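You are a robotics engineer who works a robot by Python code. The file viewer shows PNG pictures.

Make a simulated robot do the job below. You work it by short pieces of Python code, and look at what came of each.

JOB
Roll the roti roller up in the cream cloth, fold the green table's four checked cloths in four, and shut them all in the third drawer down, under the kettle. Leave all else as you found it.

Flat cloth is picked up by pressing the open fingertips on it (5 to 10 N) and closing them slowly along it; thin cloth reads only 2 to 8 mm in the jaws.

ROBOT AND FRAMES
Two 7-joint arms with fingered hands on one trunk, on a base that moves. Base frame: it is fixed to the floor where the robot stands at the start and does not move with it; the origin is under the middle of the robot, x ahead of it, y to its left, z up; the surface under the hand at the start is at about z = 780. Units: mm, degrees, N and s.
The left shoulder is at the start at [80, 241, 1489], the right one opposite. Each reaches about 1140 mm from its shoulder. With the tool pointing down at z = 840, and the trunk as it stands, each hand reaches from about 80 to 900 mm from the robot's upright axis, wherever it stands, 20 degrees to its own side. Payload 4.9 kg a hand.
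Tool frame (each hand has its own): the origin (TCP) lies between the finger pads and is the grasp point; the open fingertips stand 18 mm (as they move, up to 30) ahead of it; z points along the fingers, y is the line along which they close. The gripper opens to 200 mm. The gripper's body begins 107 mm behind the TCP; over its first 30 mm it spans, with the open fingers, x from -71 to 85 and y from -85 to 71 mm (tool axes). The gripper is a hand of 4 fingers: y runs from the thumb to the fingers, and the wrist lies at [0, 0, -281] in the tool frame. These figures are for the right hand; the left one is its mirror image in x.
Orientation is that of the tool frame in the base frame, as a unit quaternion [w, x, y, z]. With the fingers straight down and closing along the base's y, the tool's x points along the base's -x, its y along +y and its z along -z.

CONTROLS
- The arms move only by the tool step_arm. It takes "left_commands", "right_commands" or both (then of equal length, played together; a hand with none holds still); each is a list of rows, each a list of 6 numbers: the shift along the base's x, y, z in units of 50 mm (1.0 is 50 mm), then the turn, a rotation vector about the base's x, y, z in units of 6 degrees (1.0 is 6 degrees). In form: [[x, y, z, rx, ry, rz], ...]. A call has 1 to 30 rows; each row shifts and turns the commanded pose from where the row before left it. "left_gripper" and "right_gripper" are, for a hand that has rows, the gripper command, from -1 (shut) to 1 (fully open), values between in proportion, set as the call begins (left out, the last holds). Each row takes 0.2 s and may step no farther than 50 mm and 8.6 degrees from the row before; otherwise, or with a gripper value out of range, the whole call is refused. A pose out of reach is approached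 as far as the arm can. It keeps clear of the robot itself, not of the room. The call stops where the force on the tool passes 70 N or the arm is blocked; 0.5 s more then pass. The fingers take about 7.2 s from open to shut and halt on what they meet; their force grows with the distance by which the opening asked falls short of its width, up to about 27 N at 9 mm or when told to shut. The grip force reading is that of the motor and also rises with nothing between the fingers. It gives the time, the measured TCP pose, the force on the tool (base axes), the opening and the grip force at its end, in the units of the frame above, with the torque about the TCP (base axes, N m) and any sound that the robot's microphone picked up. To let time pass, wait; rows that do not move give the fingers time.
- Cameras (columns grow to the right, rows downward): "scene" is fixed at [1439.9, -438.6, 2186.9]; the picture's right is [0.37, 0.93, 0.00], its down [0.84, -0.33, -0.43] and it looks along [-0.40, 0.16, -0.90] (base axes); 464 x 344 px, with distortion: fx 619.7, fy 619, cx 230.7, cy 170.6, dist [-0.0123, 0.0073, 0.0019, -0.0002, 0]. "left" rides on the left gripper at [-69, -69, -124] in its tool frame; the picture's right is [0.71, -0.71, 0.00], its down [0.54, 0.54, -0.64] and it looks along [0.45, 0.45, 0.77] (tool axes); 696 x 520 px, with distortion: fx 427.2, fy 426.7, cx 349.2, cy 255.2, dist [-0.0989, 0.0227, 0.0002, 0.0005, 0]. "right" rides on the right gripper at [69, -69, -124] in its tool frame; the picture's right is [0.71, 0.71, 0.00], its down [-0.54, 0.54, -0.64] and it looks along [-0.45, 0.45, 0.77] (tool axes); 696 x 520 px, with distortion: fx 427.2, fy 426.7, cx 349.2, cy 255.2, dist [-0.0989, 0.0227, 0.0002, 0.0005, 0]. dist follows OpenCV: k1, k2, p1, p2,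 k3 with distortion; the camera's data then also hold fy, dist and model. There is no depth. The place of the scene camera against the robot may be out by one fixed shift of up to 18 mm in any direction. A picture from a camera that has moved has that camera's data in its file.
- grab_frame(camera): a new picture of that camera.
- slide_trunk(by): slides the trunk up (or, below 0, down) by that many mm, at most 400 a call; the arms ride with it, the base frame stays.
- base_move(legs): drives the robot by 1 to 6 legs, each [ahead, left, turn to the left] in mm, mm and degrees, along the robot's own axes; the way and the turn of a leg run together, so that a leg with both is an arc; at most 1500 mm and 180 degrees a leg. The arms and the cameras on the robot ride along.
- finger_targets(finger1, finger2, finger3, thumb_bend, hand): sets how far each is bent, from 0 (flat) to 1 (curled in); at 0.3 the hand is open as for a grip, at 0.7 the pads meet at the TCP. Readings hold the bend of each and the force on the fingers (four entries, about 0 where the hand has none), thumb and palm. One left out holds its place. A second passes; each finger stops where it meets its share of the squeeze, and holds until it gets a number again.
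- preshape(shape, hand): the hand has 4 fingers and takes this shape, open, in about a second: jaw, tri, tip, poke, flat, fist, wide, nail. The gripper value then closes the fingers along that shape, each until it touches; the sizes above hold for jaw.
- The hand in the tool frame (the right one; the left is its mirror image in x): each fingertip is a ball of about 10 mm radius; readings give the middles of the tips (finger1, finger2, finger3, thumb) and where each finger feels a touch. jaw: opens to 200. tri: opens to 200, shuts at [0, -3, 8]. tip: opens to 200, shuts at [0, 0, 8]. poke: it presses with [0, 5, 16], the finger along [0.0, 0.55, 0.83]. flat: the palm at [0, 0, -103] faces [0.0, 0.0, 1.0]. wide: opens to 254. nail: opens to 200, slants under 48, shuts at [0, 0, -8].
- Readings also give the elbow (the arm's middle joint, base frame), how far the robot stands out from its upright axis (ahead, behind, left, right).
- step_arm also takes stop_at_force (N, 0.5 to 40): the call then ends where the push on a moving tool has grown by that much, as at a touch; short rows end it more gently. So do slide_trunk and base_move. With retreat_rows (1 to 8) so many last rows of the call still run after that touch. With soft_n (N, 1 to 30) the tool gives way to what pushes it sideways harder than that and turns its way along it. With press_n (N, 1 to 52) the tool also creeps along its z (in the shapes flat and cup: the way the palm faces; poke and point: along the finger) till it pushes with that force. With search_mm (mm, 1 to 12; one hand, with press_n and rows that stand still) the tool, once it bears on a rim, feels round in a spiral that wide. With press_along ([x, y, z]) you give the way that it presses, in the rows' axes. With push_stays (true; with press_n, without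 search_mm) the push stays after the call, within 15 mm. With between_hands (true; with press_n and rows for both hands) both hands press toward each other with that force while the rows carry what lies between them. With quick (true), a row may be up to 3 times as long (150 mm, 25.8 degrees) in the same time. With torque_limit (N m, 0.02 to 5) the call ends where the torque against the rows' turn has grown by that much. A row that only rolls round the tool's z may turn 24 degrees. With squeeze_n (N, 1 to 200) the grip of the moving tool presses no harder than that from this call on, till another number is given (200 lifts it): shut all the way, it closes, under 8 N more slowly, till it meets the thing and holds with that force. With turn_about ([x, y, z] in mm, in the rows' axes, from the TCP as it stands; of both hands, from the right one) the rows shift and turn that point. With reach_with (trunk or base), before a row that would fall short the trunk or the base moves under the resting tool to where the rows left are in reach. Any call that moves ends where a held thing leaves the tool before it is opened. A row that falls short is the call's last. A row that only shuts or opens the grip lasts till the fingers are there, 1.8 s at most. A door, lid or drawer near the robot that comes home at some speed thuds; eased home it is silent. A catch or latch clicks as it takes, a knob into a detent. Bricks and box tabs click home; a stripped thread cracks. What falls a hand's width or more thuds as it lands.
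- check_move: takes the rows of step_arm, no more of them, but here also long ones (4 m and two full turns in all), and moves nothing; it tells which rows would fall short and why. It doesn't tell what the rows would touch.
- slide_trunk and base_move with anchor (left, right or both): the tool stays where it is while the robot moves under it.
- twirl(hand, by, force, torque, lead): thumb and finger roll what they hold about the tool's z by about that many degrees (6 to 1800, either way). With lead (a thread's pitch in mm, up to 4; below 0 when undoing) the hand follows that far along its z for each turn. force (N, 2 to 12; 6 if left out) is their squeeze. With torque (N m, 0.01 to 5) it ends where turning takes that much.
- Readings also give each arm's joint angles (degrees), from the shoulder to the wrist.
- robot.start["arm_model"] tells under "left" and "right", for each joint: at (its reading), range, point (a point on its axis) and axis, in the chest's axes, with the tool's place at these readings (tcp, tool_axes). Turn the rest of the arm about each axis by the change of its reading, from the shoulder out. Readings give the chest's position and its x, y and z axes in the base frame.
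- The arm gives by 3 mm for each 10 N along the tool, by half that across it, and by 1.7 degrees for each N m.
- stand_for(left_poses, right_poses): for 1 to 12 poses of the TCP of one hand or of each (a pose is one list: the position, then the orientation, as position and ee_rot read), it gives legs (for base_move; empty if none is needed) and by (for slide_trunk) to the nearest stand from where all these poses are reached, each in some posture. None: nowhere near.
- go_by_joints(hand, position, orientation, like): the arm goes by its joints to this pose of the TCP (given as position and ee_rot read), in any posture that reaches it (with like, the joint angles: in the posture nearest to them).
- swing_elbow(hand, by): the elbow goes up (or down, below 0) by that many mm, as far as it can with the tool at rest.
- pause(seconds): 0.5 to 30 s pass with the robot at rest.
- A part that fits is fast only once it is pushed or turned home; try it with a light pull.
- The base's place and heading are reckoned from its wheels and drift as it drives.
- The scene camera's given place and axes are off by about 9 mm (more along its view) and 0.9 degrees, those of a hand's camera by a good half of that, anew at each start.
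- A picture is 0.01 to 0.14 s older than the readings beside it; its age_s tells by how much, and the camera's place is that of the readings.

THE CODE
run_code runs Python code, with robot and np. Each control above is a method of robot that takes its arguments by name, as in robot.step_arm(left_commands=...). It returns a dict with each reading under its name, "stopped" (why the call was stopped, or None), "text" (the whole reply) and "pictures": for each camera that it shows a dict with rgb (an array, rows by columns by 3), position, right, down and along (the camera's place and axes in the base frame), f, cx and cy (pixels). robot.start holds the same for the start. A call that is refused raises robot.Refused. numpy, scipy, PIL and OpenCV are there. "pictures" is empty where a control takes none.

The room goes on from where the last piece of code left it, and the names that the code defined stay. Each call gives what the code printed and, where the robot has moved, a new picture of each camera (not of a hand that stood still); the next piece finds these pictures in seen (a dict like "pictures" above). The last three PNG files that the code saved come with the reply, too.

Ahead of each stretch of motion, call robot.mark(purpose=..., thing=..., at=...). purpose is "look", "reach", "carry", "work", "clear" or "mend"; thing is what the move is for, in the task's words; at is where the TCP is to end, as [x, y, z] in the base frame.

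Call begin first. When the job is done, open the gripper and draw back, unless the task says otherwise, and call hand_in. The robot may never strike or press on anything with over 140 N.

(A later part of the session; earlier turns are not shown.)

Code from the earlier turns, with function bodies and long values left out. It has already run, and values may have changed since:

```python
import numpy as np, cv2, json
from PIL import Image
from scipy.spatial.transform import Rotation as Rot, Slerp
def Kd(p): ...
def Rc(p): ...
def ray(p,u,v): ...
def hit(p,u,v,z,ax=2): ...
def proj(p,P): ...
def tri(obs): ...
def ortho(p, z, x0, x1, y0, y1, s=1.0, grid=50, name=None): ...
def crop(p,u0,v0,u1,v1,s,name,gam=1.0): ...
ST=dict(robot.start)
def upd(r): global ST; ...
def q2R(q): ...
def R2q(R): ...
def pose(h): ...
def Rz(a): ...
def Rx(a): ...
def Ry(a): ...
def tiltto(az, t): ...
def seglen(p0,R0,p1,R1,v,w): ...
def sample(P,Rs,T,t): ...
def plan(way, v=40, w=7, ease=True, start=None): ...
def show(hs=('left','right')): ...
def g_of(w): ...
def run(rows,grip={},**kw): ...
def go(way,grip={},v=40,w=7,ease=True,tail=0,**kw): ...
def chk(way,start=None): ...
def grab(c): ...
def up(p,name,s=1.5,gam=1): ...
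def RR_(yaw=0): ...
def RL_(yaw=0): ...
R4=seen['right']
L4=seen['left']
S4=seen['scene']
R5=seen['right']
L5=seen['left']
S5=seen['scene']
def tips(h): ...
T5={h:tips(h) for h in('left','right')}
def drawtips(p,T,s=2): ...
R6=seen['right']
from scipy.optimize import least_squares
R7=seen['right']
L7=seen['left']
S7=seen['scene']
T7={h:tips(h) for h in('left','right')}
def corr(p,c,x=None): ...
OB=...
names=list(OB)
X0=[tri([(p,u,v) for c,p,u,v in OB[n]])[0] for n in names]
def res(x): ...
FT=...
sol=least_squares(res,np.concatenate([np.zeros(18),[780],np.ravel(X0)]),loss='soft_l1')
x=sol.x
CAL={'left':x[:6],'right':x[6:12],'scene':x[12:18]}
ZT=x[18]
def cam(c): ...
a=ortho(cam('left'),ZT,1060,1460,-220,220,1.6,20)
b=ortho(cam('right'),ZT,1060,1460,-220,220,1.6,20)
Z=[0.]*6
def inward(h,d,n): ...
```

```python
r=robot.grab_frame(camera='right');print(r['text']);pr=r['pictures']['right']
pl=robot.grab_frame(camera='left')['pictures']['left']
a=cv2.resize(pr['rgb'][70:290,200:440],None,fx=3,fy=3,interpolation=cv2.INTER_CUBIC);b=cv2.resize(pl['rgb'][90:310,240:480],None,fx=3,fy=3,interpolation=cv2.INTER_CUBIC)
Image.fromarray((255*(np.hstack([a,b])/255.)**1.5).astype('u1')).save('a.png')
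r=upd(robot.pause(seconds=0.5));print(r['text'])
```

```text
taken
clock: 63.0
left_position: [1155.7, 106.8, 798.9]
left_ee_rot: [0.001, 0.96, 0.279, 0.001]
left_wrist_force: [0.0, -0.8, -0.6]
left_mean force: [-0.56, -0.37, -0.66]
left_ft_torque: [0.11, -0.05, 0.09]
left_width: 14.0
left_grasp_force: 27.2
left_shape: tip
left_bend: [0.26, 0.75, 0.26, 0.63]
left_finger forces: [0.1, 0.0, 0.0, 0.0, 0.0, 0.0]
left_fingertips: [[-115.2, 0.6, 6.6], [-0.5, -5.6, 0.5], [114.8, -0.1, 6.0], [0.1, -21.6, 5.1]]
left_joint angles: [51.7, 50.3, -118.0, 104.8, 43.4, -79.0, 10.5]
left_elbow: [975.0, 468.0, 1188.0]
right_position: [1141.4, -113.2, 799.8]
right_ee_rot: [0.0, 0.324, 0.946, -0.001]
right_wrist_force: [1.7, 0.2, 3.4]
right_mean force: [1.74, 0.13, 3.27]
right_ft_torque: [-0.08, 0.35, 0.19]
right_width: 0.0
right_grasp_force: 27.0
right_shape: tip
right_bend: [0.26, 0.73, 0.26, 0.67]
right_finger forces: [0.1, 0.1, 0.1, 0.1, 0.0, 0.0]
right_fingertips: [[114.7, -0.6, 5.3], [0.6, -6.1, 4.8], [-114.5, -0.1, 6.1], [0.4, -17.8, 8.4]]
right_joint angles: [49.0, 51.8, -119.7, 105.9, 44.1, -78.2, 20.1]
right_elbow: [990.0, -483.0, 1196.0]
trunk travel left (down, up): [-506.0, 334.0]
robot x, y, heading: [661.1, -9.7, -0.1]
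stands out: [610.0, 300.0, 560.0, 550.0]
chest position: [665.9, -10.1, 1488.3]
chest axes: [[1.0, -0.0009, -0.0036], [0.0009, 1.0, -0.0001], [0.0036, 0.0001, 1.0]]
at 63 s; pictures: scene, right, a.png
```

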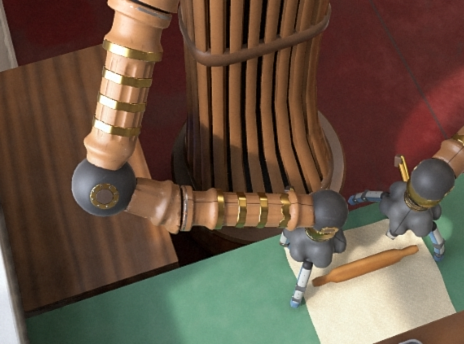

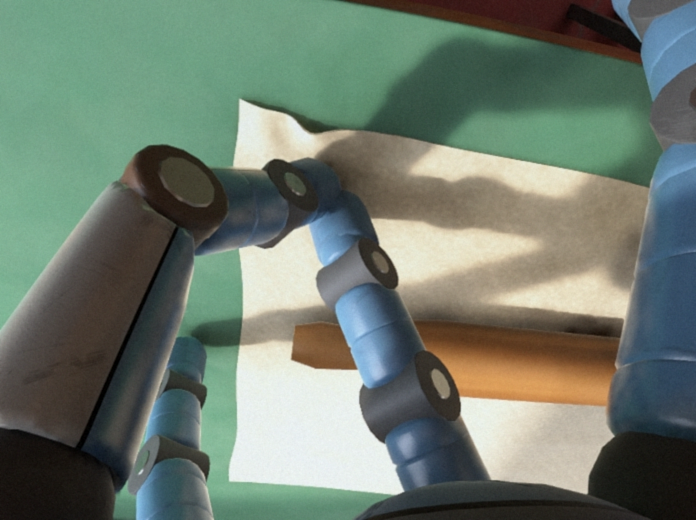

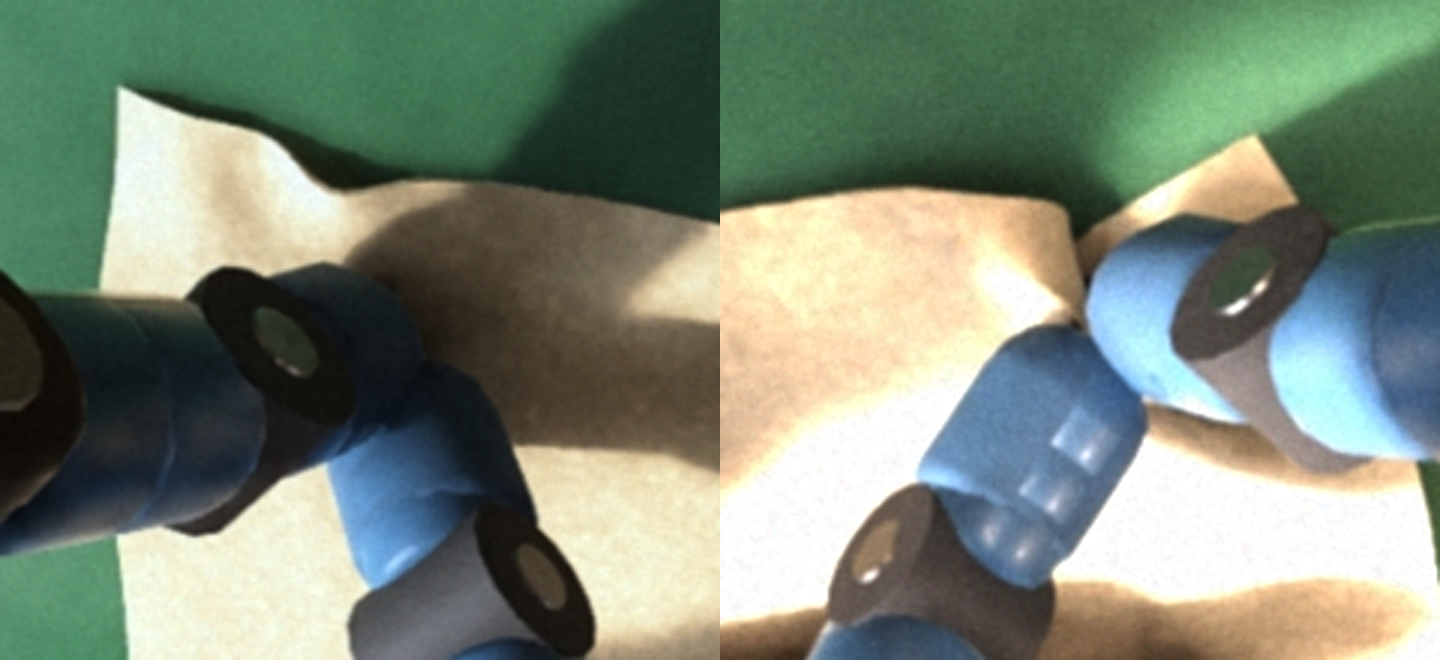

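```python
robot.mark(purpose='work',thing='cream cloth',at=[1143,-113,830])
go({'right':[((1143,-113,830),None)],'left':[((1158,107,830),None)]},v=10);show();print(ST['right_fingertips'],ST['left_fingertips'])
```

```text
left p [1158.3  106.6  830. ] z [0.0, -0.0, -1.0] y [0.54, -0.84, 0.0] F [0.2, 0.4, -1.2] w 14.0 g 27.0 ff [0.1, 0.0, 0.1, 0.1, 0.0, 0.1] el [980.0, 475.0, 1197.0] J [51.9, 51.7, -116.2, 108.3, 45.0, -82.0, 11.3]
right p [1142.9 -113.3  828.7] z [-0.0, -0.0, -1.0] y [0.61, 0.79, -0.0] F [0.1, 0.6, -1.0] w 5.4 g 0.1 ff [0.0, 0.0, 0.1, 0.0, 0.0, 0.0] el [993.0, -490.0, 1205.0] J [49.3, 53.1, -118.0, 109.3, 45.5, -81.0, 20.9]
t 65.3 base [661.1, -9.7, -0.1] chest [666.2, -10.2, 1488.3] stopped None
[[143.8, 0.1, -10.9], [0.4, 9.5, 7.8], [-144.8, -0.7, -11.3], [0.0, -16.5, 8.3]] [[-115.2, 0.6, 6.6], [-1.2, -5.8, 1.7], [114.8, -0.1, 6.0], [0.4, -22.2, 5.0]]
at 66 s; pictures: scene, right, left
```

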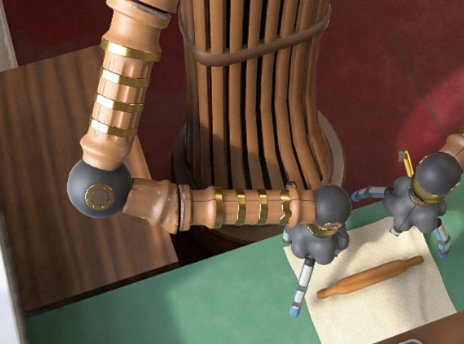

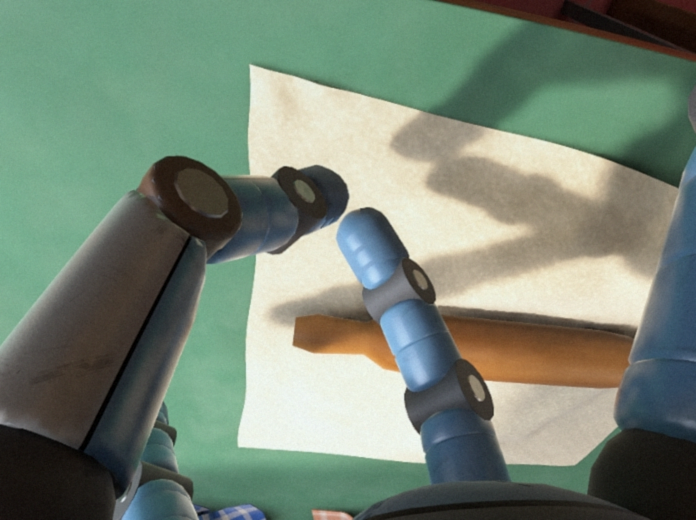

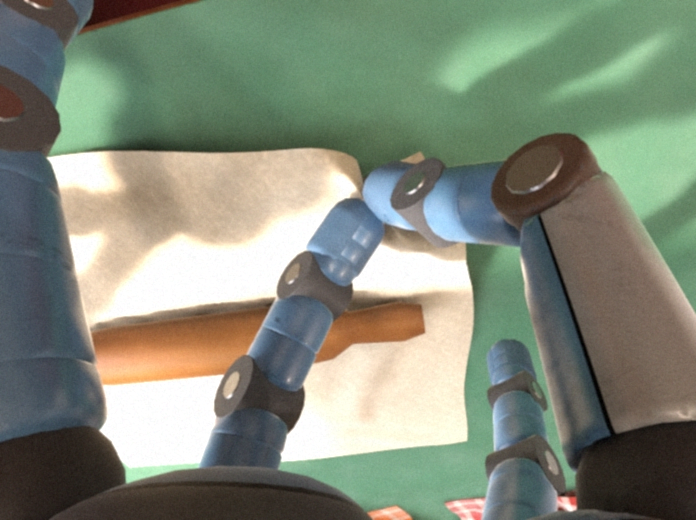

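```python
c=cam('right');print(hit(c,250,65,ZT), hit(c,294,332,800),hit(cam('left'),424,320,800))
def G(c): return corr(grab(c),c)
def brief(h):
    print(h,ST['clock'],ST[h+'_position'],'F',ST[h+'_wrist_force'],'w',ST[h+'_width'],'g',ST[h+'_grasp_force'],'b',ST[h+'_bend'],'tips',[t[1:] if i%2 else [t[0],t[2]] for i,t in enumerate(ST[h+'_fingertips'])],ST['stopped'] or '')
robot.mark(purpose='mend',thing='cream cloth',at=[1133,-124,799])
go({'right':[((1133,-124,815),None),((1133,-124,801),None)]},grip={'right':50},v=4);brief('right')
run({'right':[Z]*4},press_n=9);brief('right')
fr=[]
for w in (38,26,14,0):
    run({'right':[Z]*3},grip={'right':w},press_n=9);brief('right');fr.append(grab('right')['rgb'][60:330,170:450])
Image.fromarray(cv2.resize(np.hstack(fr),None,fx=1.3,fy=1.3)).save('a.png')
```

```text
[1101.9 -155.5  781.7] [1236.4 -130.4  800. ] [1244.   128.3  800. ]
right 68.5 [1133.2, -123.9, 801.0] F [1.4, 0.2, 1.1] w 49.0 g 0.0 b [0.0, 0.6, 0.0, 0.6] tips [[145.5, -13.6], [34.8, 8.4], [-146.0, -13.2], [-35.3, 7.8]] 
right 69.8 [1133.1, -124.0, 799.4] F [1.7, -1.1, 9.7] w 50.8 g 0.1 b [0.0, 0.6, 0.0, 0.6] tips [[145.5, -13.6], [35.5, 7.6], [-146.0, -13.2], [-35.3, 7.8]] 
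STOP stopped in row 3 (right hand): the held thing left the tool; the commanded pose is now the measured one
right 71.3 [1132.7, -124.7, 797.6] F [1.6, 0.2, 3.6] w 113.8 g 0.1 b [0.0, 0.65, 0.0, 0.69] tips [[144.8, -12.8], [25.9, 5.6], [-146.0, -13.2], [-26.5, 5.5]] stopped in row 3 (right hand): the held thing left the tool; the commanded pose is now the measured one
right 77.7 [1132.7, -124.3, 799.8] F [-0.3, -2.0, 7.2] w 37.4 g 0.0 b [0.0, 0.62, 0.0, 0.62] tips [[146.1, -12.6], [28.7, 8.3], [-144.0, -10.6], [-28.9, 9.0]] 
right 83.3 [1132.5, -124.7, 800.2] F [0.7, -1.5, 9.7] w 35.6 g 0.1 b [0.0, 0.62, 0.0, 0.63] tips [[146.1, -12.6], [28.6, 8.9], [-144.0, -10.6], [-28.1, 8.8]] 
right 89.8 [1133.0, -124.1, 799.8] F [1.0, -0.4, 8.4] w 37.4 g 0.1 b [0.0, 0.62, 0.0, 0.62] tips [[146.1, -12.6], [28.1, 8.1], [-144.0, -10.6], [-28.7, 7.6]]
at 90 s; pictures: scene, right, a.png
```

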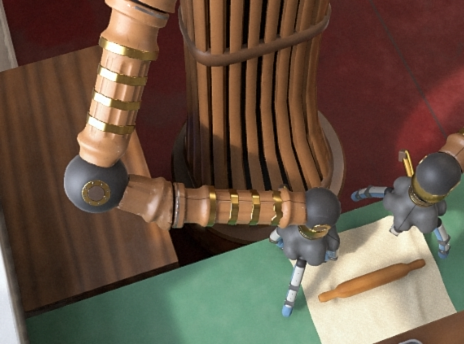

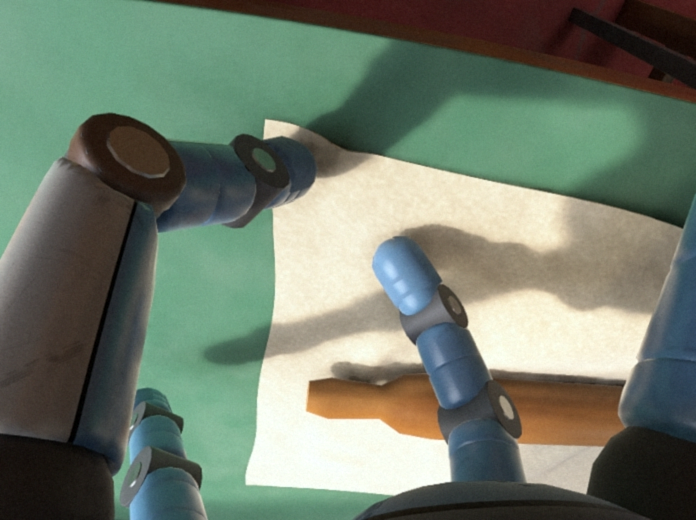

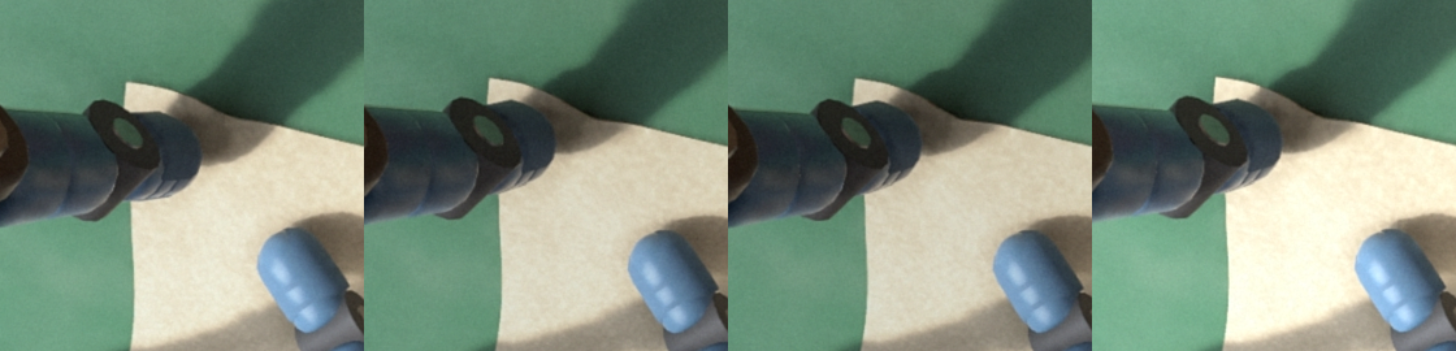

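```python
print(ST['text']);print(ST.keys())
```

```text
clock: 89.8
left_position: [1158.0, 106.8, 830.1]
left_ee_rot: [0.002, 0.96, 0.279, 0.002]
left_wrist_force: [-0.3, 0.4, -0.7]
left_mean force: [-0.36, 0.41, -0.72]
left_ft_torque: [-0.04, 0.02, -0.07]
left_width: 14.4
left_grasp_force: 26.8
left_shape: tip
left_bend: [0.26, 0.76, 0.26, 0.63]
left_finger forces: [0.1, 0.0, 0.0, 0.0, 0.0, 0.0]
left_fingertips: [[-115.2, 0.6, 6.6], [-3.1, -5.9, 0.4], [114.8, -0.1, 6.0], [0.1, -20.9, 5.0]]
left_joint angles: [51.9, 51.7, -116.2, 108.3, 45.0, -82.0, 11.2]
left_elbow: [980.0, 475.0, 1197.0]
right_position: [1133.0, -124.1, 799.8]
right_ee_rot: [0.0, 0.323, 0.946, 0.001]
right_wrist_force: [1.0, -0.4, 8.4]
right_mean force: [0.76, -0.67, 8.11]
right_ft_torque: [0.03, 0.27, 0.12]
right_width: 37.4
right_grasp_force: 0.1
right_shape: tip
right_bend: [0.0, 0.62, 0.0, 0.62]
right_finger forces: [0.0, 0.0, 0.0, 0.1, 0.1, 0.0]
right_fingertips: [[146.1, 0.3, -12.6], [0.6, 28.1, 8.1], [-144.0, -0.1, -10.6], [0.5, -28.7, 7.6]]
right_joint angles: [51.4, 51.9, -121.2, 107.4, 43.2, -78.0, 19.8]
right_elbow: [979.0, -494.0, 1196.0]
right joints allow a turn about the tool's z of: [190.0, -220.0]
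trunk travel left (down, up): [-506.0, 334.0]
robot x, y, heading: [661.2, -9.7, 0.0]
stands out: [610.0, 300.0, 560.0, 560.0]
chest position: [665.5, -10.1, 1488.3]
chest axes: [[1.0, -0.0008, -0.0033], [0.0008, 1.0, -0.0001], [0.0033, 0.0001, 1.0]]
dict_keys(['stopped', 'text', 'clock', 'left_position', 'left_ee_rot', 'left_wrist_force', 'left_ft_torque', 'left_width', 'left_grasp_force', 'left_shape', 'left_bend', 'left_finger forces', 'left_fingertips', 'left_joint angles', 'left_elbow', 'right_position', 'right_ee_rot', 'right_wrist_force', 'right_ft_torque', 'right_width', 'right_grasp_force', 'right_shape', 'right_bend', 'right_finger forces', 'right_fingertips', 'right_joint angles', 'right_elbow', 'trunk travel left (down, up)', 'robot x, y, heading', 'stands out', 'chest position', 'chest axes', 'pictures', 'arm_model', "left joints allow a turn about the tool's z of", "right joints allow a turn about the tool's z of", 'left_mean force', 'right_mean force', 'right_touch', 'stopped in row 5 (right hand)', 'stopped in row 3 (right hand)'])
at 90 s; pictures: none, as the robot has not moved
```

```python
print(ST['right_touch'])
run({'right':[Z]*1},grip={'right':0},press_n=5);brief('right')
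if ST['right_width']>30:
    run({'right':[Z]*1},grip={'right':46},press_n=5);brief('right')
    run({'right':[Z]*2},grip={'right':0},press_n=6);brief('right')
```

```text
[[131.0, -0.5, -0.2], [0.0, 17.5, 8.3], [-128.8, -0.1, -2.3], [0.2, -17.7, 8.4]]
right 90.2 [1132.8, -124.3, 800.0] F [1.3, 0.3, 6.6] w 36.7 g 0.0 b [0.0, 0.62, 0.0, 0.62] tips [[146.1, -12.6], [29.1, 9.1], [-144.0, -10.6], [-28.7, 7.6]] 
right 91.1 [1132.8, -123.9, 798.5] F [1.8, -0.1, -0.6] w 50.8 g 14.3 b [0.0, 0.61, 0.0, 0.6] tips [[143.9, -11.7], [32.9, 6.6], [-142.0, -10.1], [-31.3, 6.2]] 
STOP stopped in row 1 (right hand): the held thing left the tool; the commanded pose is now the measured one
right 93.0 [1132.1, -124.6, 799.4] F [-1.9, -2.2, 8.0] w 6.8 g 0.2 b [0.0, 0.68, 0.0, 0.7] tips [[145.7, -13.0], [16.0, 7.8], [-146.0, -13.4], [-15.8, 8.2]] stopped in row 1 (right hand): the held thing left the tool; the commanded pose is now the measured one
at 93 s; pictures: scene, right
```

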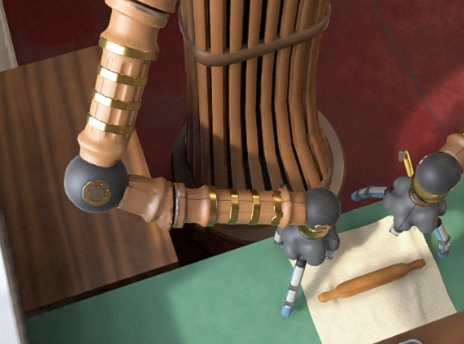

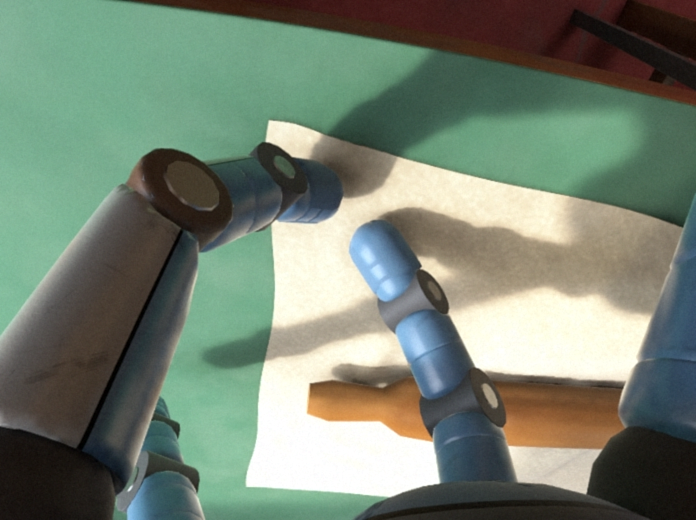

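```python
def ft(h,f1=None,f2=None,f3=None,th=None):
    a={k:v for k,v in dict(finger1=f1,finger2=f2,finger3=f3,thumb_bend=th).items() if v is not None}
    r=upd(robot.finger_targets(hand=h,**a));brief(h);return r
go({'right':[((1136,-118,808),None),((1140,-111,806),None)]},grip={'right':64},v=4,tail=1);brief('right')
go({'right':[((1140,-111,800),None)]},v=3,ease=False)
run({'right':[Z]*4},press_n=8);brief('right')
fr=[grab('right')['rgb'][40:340,150:470]]
for b in (.61,.65,.69):
    ft('right',0,b,0,b);fr.append(grab('right')['rgb'][40:340,150:470])
Image.fromarray(cv2.resize(np.hstack(fr),None,fx=1.2,fy=1.2)).save('a.png')
```

```text
right 94.8 [1140.0, -110.8, 803.7] F [-0.2, 0.9, 1.2] w 64.4 g 0.1 b [0.0, 0.57, 0.0, 0.57] tips [[145.7, -13.0], [42.0, 9.1], [-146.0, -13.4], [-41.8, 7.6]] 
right 97.0 [1140.2, -110.8, 797.3] F [0.9, 0.6, 4.5] w 62.3 g 0.2 b [0.0, 0.61, 0.0, 0.58] tips [[141.2, -8.4], [34.6, 5.5], [-140.6, -9.5], [-36.8, 6.0]] 
right 98.6 [1140.6, -110.0, 800.4] F [0.6, 1.9, 10.5] w 130.7 g 0.1 b [0.01, 0.59, 0.0, 0.61] tips [[140.3, -10.5], [37.2, 8.4], [-143.1, -11.5], [-34.6, 9.1]] 
right 99.9 [1142.0, -108.4, 800.6] F [5.5, 4.9, 9.0] w 128.2 g 0.1 b [0.01, 0.62, 0.01, 0.65] tips [[140.3, -10.5], [27.5, 10.1], [-140.0, -10.6], [-23.1, 7.8]] 
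right 101.1 [1138.4, -113.1, 800.7] F [-1.9, -4.5, 12.9] w 127.4 g 0.0 b [0.01, 0.69, 0.01, 0.69] tips [[140.3, -10.5], [11.7, 9.5], [-140.0, -10.6], [-15.6, 9.6]]
at 101 s; pictures: scene, right, a.png
```

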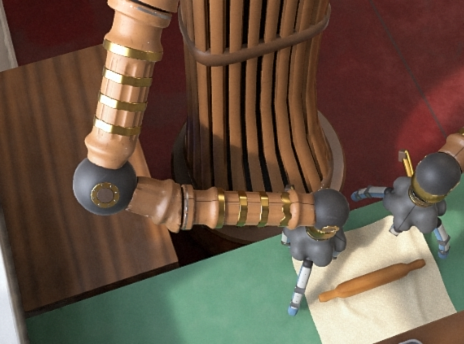

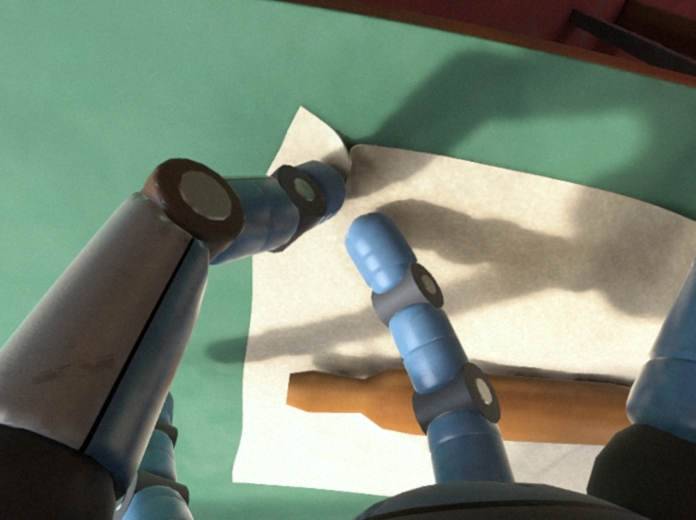

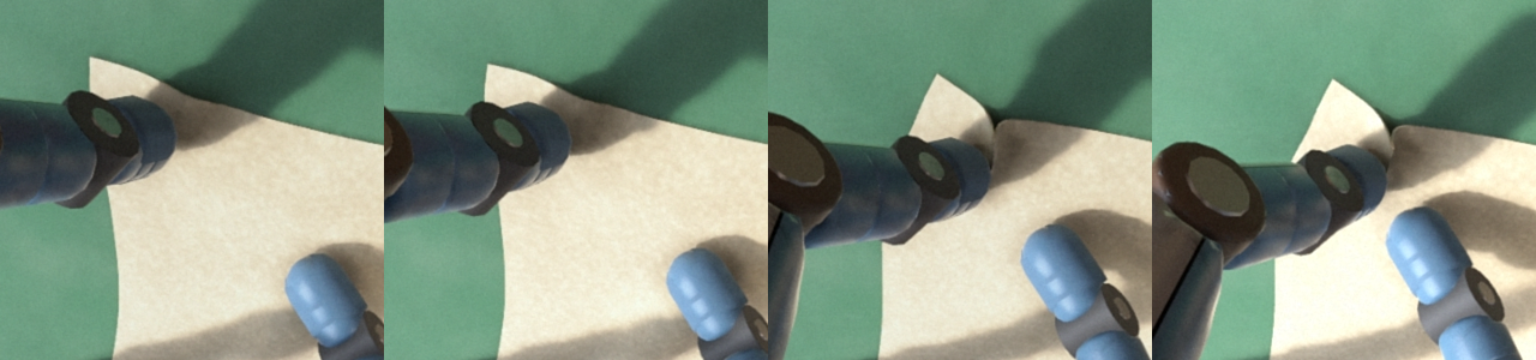

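```python
ft('right',0,.75,0,.75);fr=[grab('right')['rgb'][40:340,150:470]]
go({'right':[((1143,-111,828),None)]},v=8);brief('right');fr.append(grab('right')['rgb'][40:340,150:470])
Image.fromarray(cv2.resize(np.hstack(fr),None,fx=2.2,fy=2.2,interpolation=cv2.INTER_CUBIC)).save('a.png')
```

```text
right 102.0 [1140.0, -111.0, 797.4] F [-0.1, -1.5, 3.9] w 126.0 g 0.1 b [0.01, 0.71, 0.01, 0.71] tips [[140.3, -10.5], [8.3, 4.9], [-140.0, -10.6], [-5.8, 6.1]] 
STOP stopped in row 4 (right hand): the held thing left the tool; the commanded pose is now the measured one
right 102.9 [1142.0, -110.7, 812.7] F [0.5, -0.8, 0.7] w 126.0 g 0.2 b [0.01, 0.71, 0.01, 0.71] tips [[140.3, -10.5], [8.3, 4.9], [-140.0, -10.6], [-5.8, 6.1]] stopped in row 4 (right hand): the held thing left the tool; the commanded pose is now the measured one
at 103 s; pictures: scene, right, a.png
```

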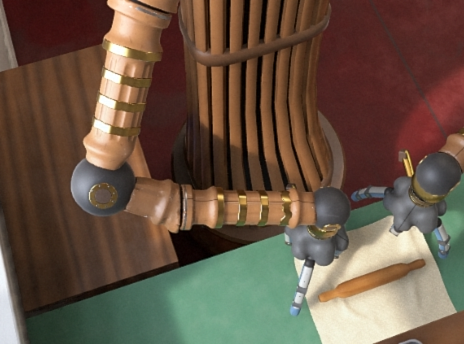

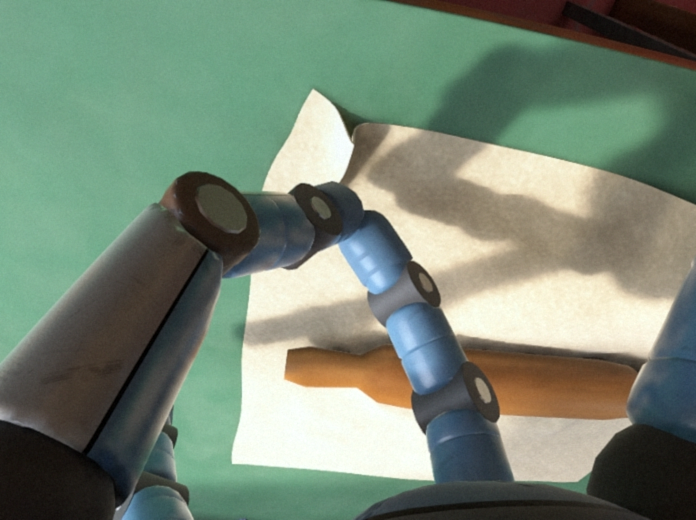

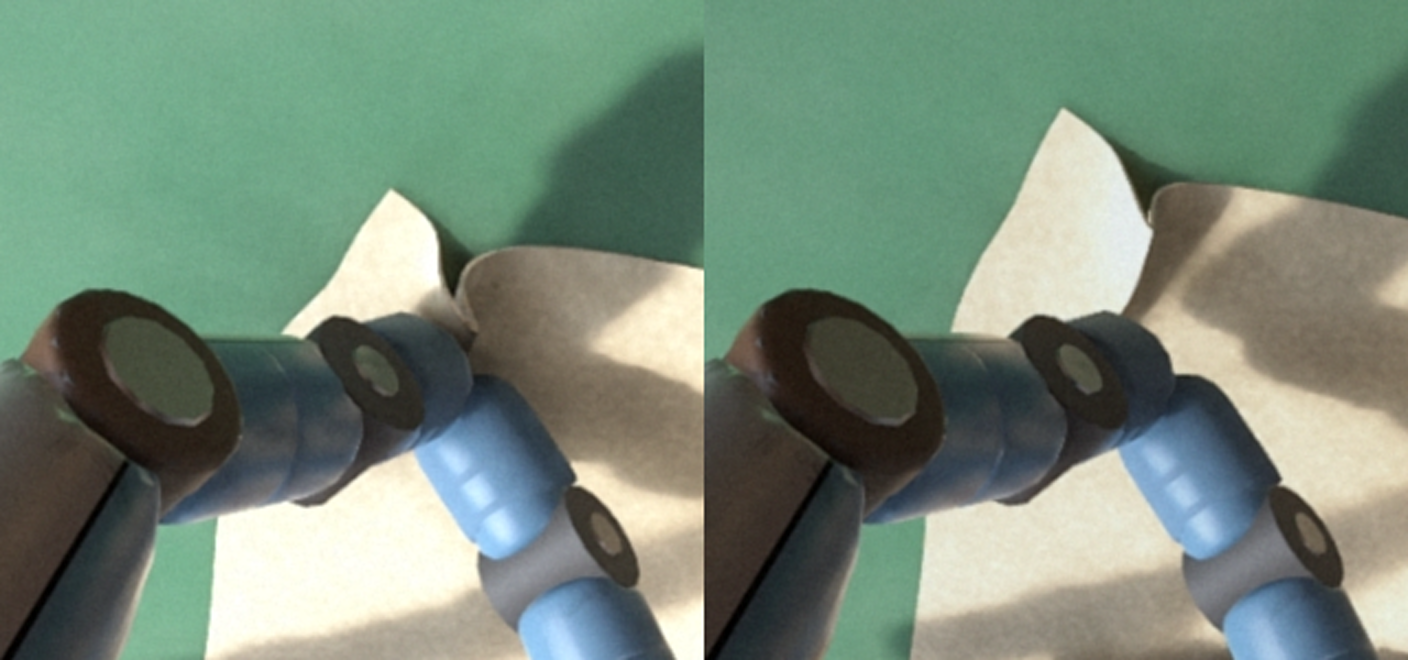

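```python
c=cam('right');a=ortho(c,ZT,1070,1290,-200,20,3.2,20);b=ortho(cam('left'),ZT,1070,1290,-20,200,3.2,20)
Image.fromarray(np.hstack([b,a])).save('a.png');print(tips('right'),c['position'])
crop(seen['scene'],250,160,464,344,5,'b.png',1.5)
```

```text
[[1031.   -24.9  823.2]
 [1146.1 -103.4  807.8]
 [1252.2 -197.   823.3]
 [1138.  -114.9  806.6]] [1048.8 -121.7  936.1]
at 103 s; pictures: a.png, b.png
```

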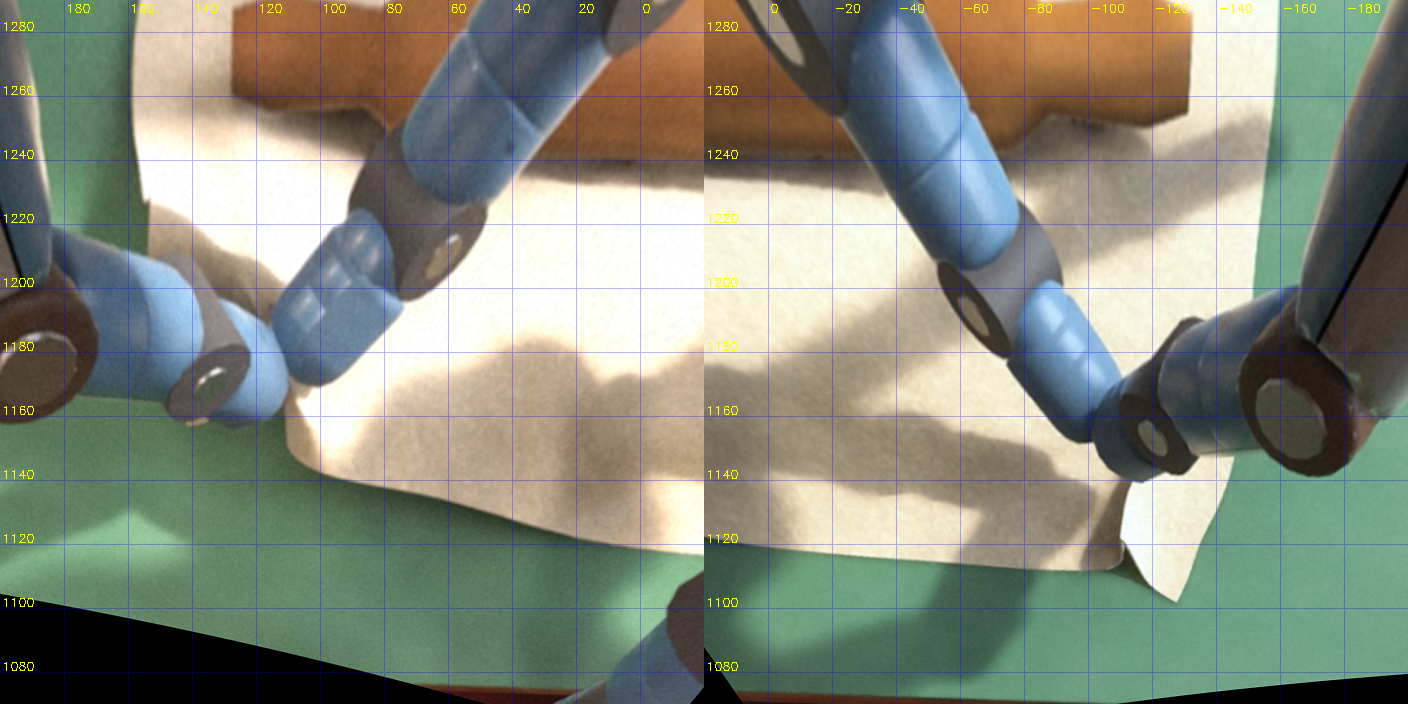

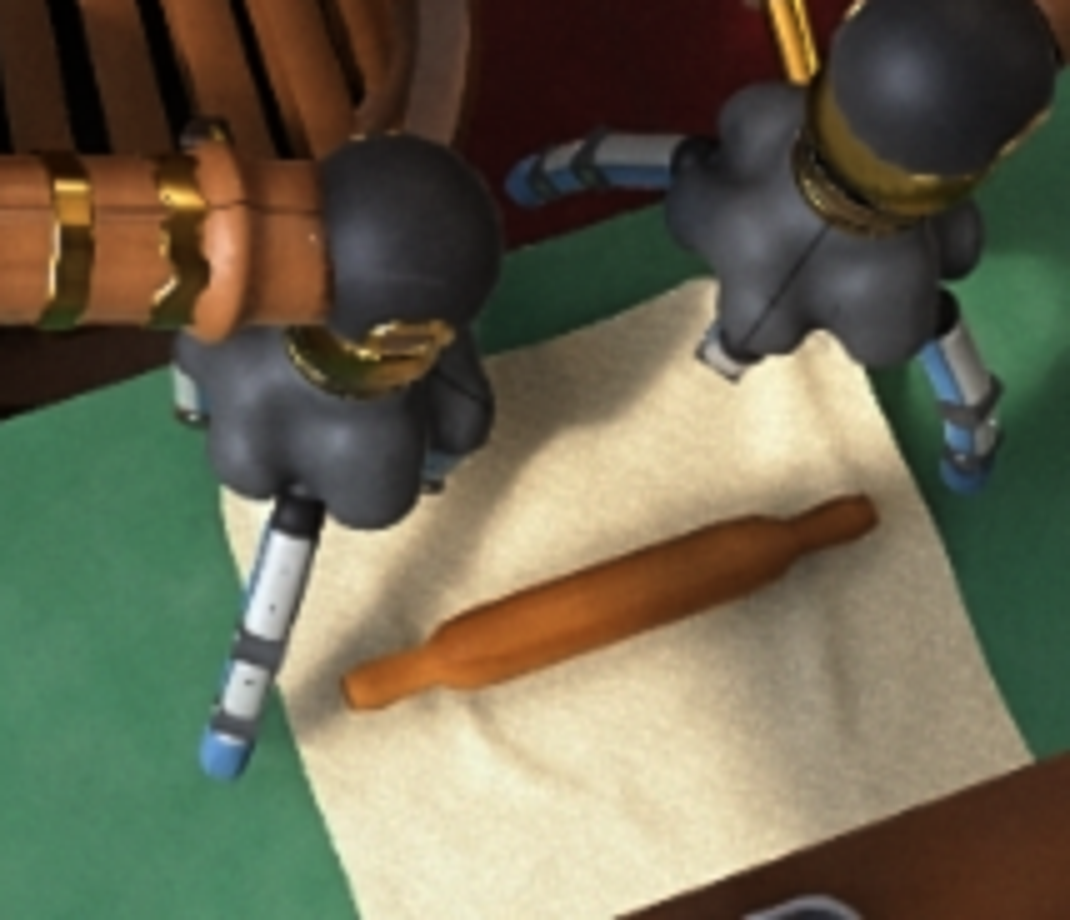

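```python
robot.mark(purpose='mend',thing='cream cloth',at=[1122,-106,799])
go({'right':[((1135,-109,822),None)]},v=8)
ft('right',0,.62,0,.62)
go({'right':[((1124,-105,816),RR_(-20)),((1123,-105,802),None)]},v=8);brief('right')
go({'right':[((1123,-105,798.5),None)]},v=2,ease=False,tail=2);brief('right')
fr=[grab('right')['rgb'][40:340,150:470]]
for b in (.66,.75):
    ft('right',0,b,0,b);fr.append(grab('right')['rgb'][40:340,150:470])
go({'right':[((1128,-105,826),None)]},v=8);brief('right');fr.append(grab('right')['rgb'][40:340,150:470])
Image.fromarray(cv2.resize(np.hstack(fr),None,fx=1.2,fy=1.2,interpolation=cv2.INTER_CUBIC)).save('a.png')
```

```text
right 105.4 [1135.0, -108.4, 821.7] F [1.3, -0.1, 0.8] w 129.2 g 0.1 b [0.01, 0.63, 0.01, 0.62] tips [[140.3, -10.5], [28.3, 7.7], [-140.0, -10.6], [-28.9, 8.8]] 
right 106.9 [1123.2, -105.3, 801.8] F [1.0, 1.6, 1.1] w 129.2 g 0.1 b [0.01, 0.62, 0.01, 0.62] tips [[140.3, -10.5], [29.0, 7.9], [-140.0, -10.6], [-28.9, 8.8]] 
right 107.8 [1123.2, -104.5, 799.7] F [2.8, -0.4, 3.3] w 129.2 g 0.1 b [0.01, 0.62, 0.01, 0.62] tips [[140.3, -10.5], [29.0, 7.9], [-140.0, -10.6], [-28.9, 8.8]] 
right 108.9 [1123.0, -104.5, 798.9] F [1.1, 0.4, 2.5] w 127.4 g 0.1 b [0.01, 0.66, 0.01, 0.66] tips [[140.3, -10.5], [20.4, 7.2], [-140.0, -10.6], [-19.4, 7.5]] 
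right 110.1 [1122.8, -104.3, 798.8] F [1.1, 0.1, 1.1] w 126.4 g 0.1 b [0.01, 0.7, 0.01, 0.69] tips [[140.3, -10.5], [13.0, 7.1], [-140.0, -10.6], [-7.2, 5.8]] 
right 111.6 [1128.4, -105.3, 826.3] F [0.8, 0.4, -0.9] w 126.4 g 0.0 b [0.01, 0.7, 0.01, 0.69] tips [[140.3, -10.5], [13.0, 7.1], [-140.0, -10.6], [-8.6, 5.8]]
at 112 s; pictures: scene, right, a.png
```

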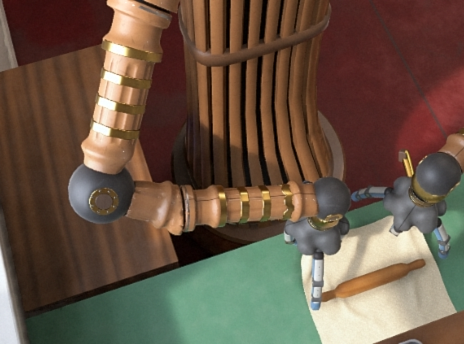

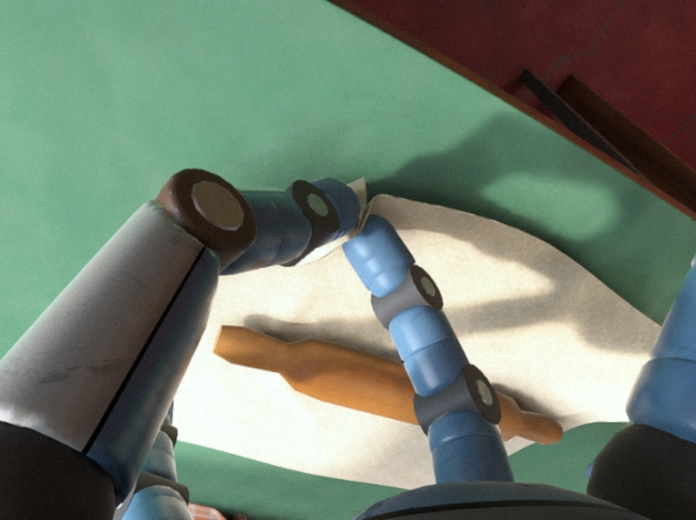

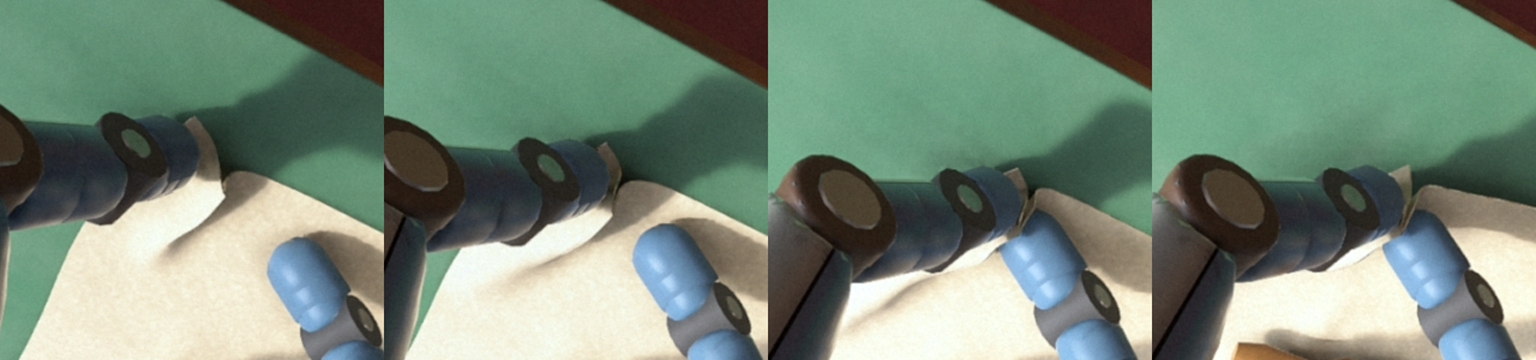

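```python
cr=cam('right');cl=G('left');cs=cam('scene')
Image.fromarray(np.hstack([ortho(cl,799,1090,1460,-200,200,1.7,20),ortho(cr,799,1090,1460,-200,200,1.7,20)])).save('a.png')
print(hit(cr,218,340,799),hit(cr,558,436,799),hit(cs,320,298,799),hit(cs,424,263,799))
```

```text
[1246.4 -130.   799. ] [1258.  136.  799.] [1244.7 -128.8  799. ] [1256.9  127.4  799. ]
at 112 s; pictures: a.png
```

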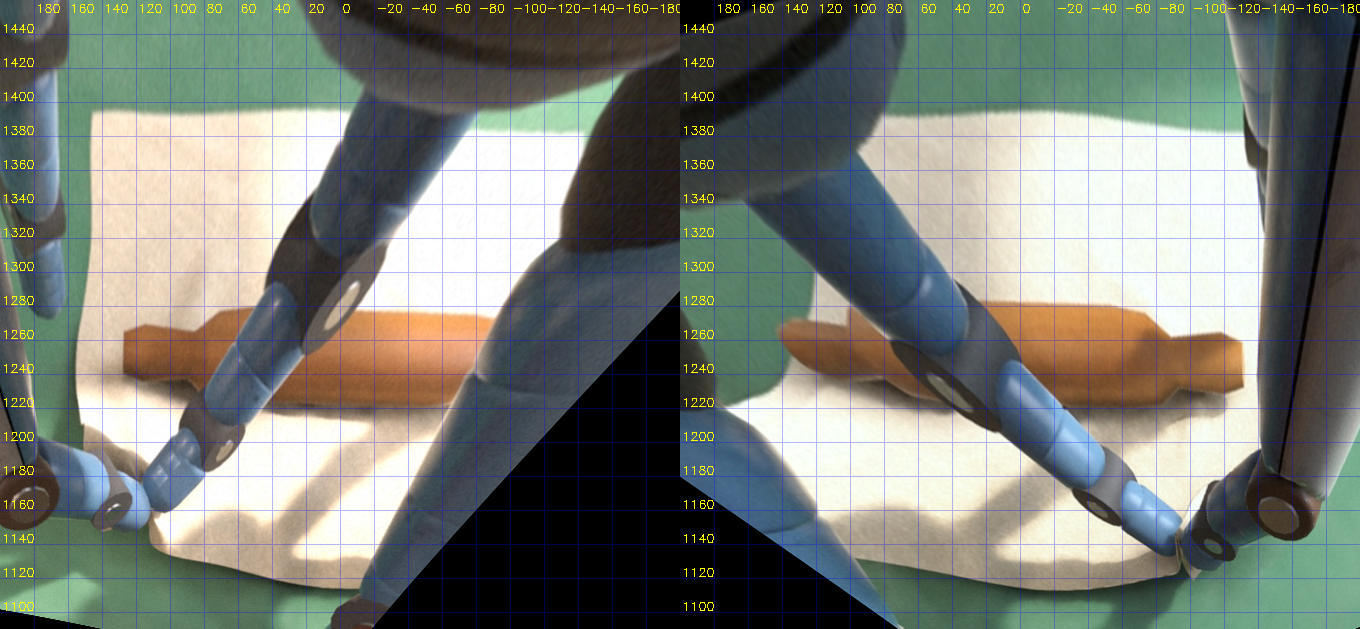

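```python
robot.mark(purpose='work',thing='cream cloth',at=[1290,-113,846])
go({'left':[((1195,110,858),None),((1255,110,863),None),((1298,109,846),None)],'right':[((1172,-109,860),None),((1238,-112,866),None),((1290,-113,846),None)]},v=16);brief('left');brief('right')
```

```text
left 114.7 [1298.2, 108.8, 845.9] F [-1.2, -1.4, 0.2] w 14.4 g 26.6 b [0.26, 0.76, 0.26, 0.64] tips [[-115.2, 6.6], [-5.9, 0.4], [114.8, 6.0], [-20.9, 5.0]] 
right 114.7 [1289.7, -113.1, 845.8] F [1.3, 0.4, 0.5] w 126.4 g 0.1 b [0.01, 0.7, 0.01, 0.69] tips [[140.3, -10.5], [13.0, 7.1], [-140.0, -10.6], [-8.6, 5.8]]
at 115 s; pictures: scene, right, left
```

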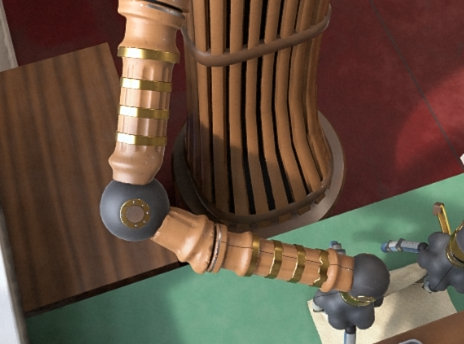

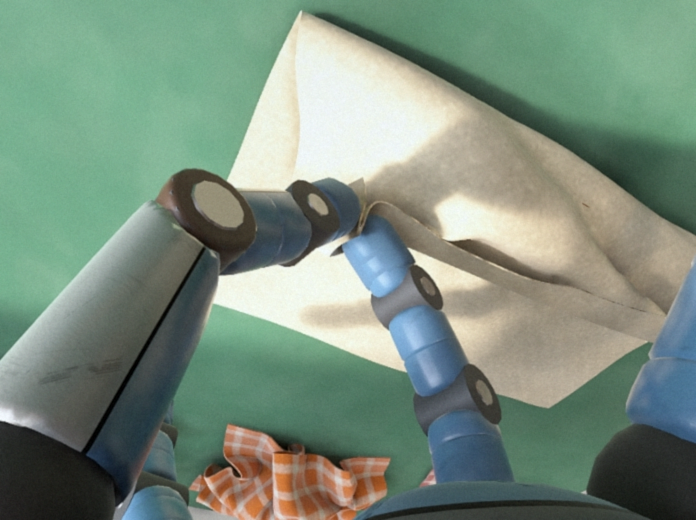

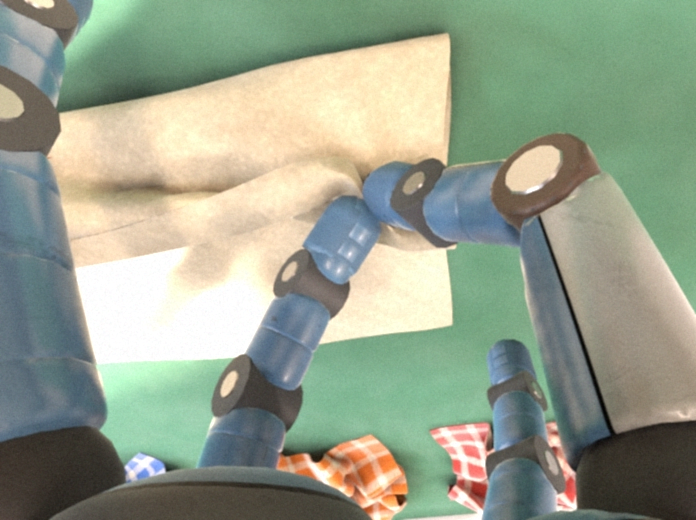

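```python
cr=cam('right');cl=cam('left');cs=cam('scene')
Image.fromarray(np.hstack([ortho(cl,810,1150,1460,-200,200,1.7,20),ortho(cr,810,1150,1460,-200,200,1.7,20)])).save('a.png')
crop(cr,220,0,696,420,2.4,'b.png',1.6)
crop(cl,40,20,480,380,2.6,'c.png',2.2)
```

```text
at 115 s; pictures: a.png, b.png, c.png
```

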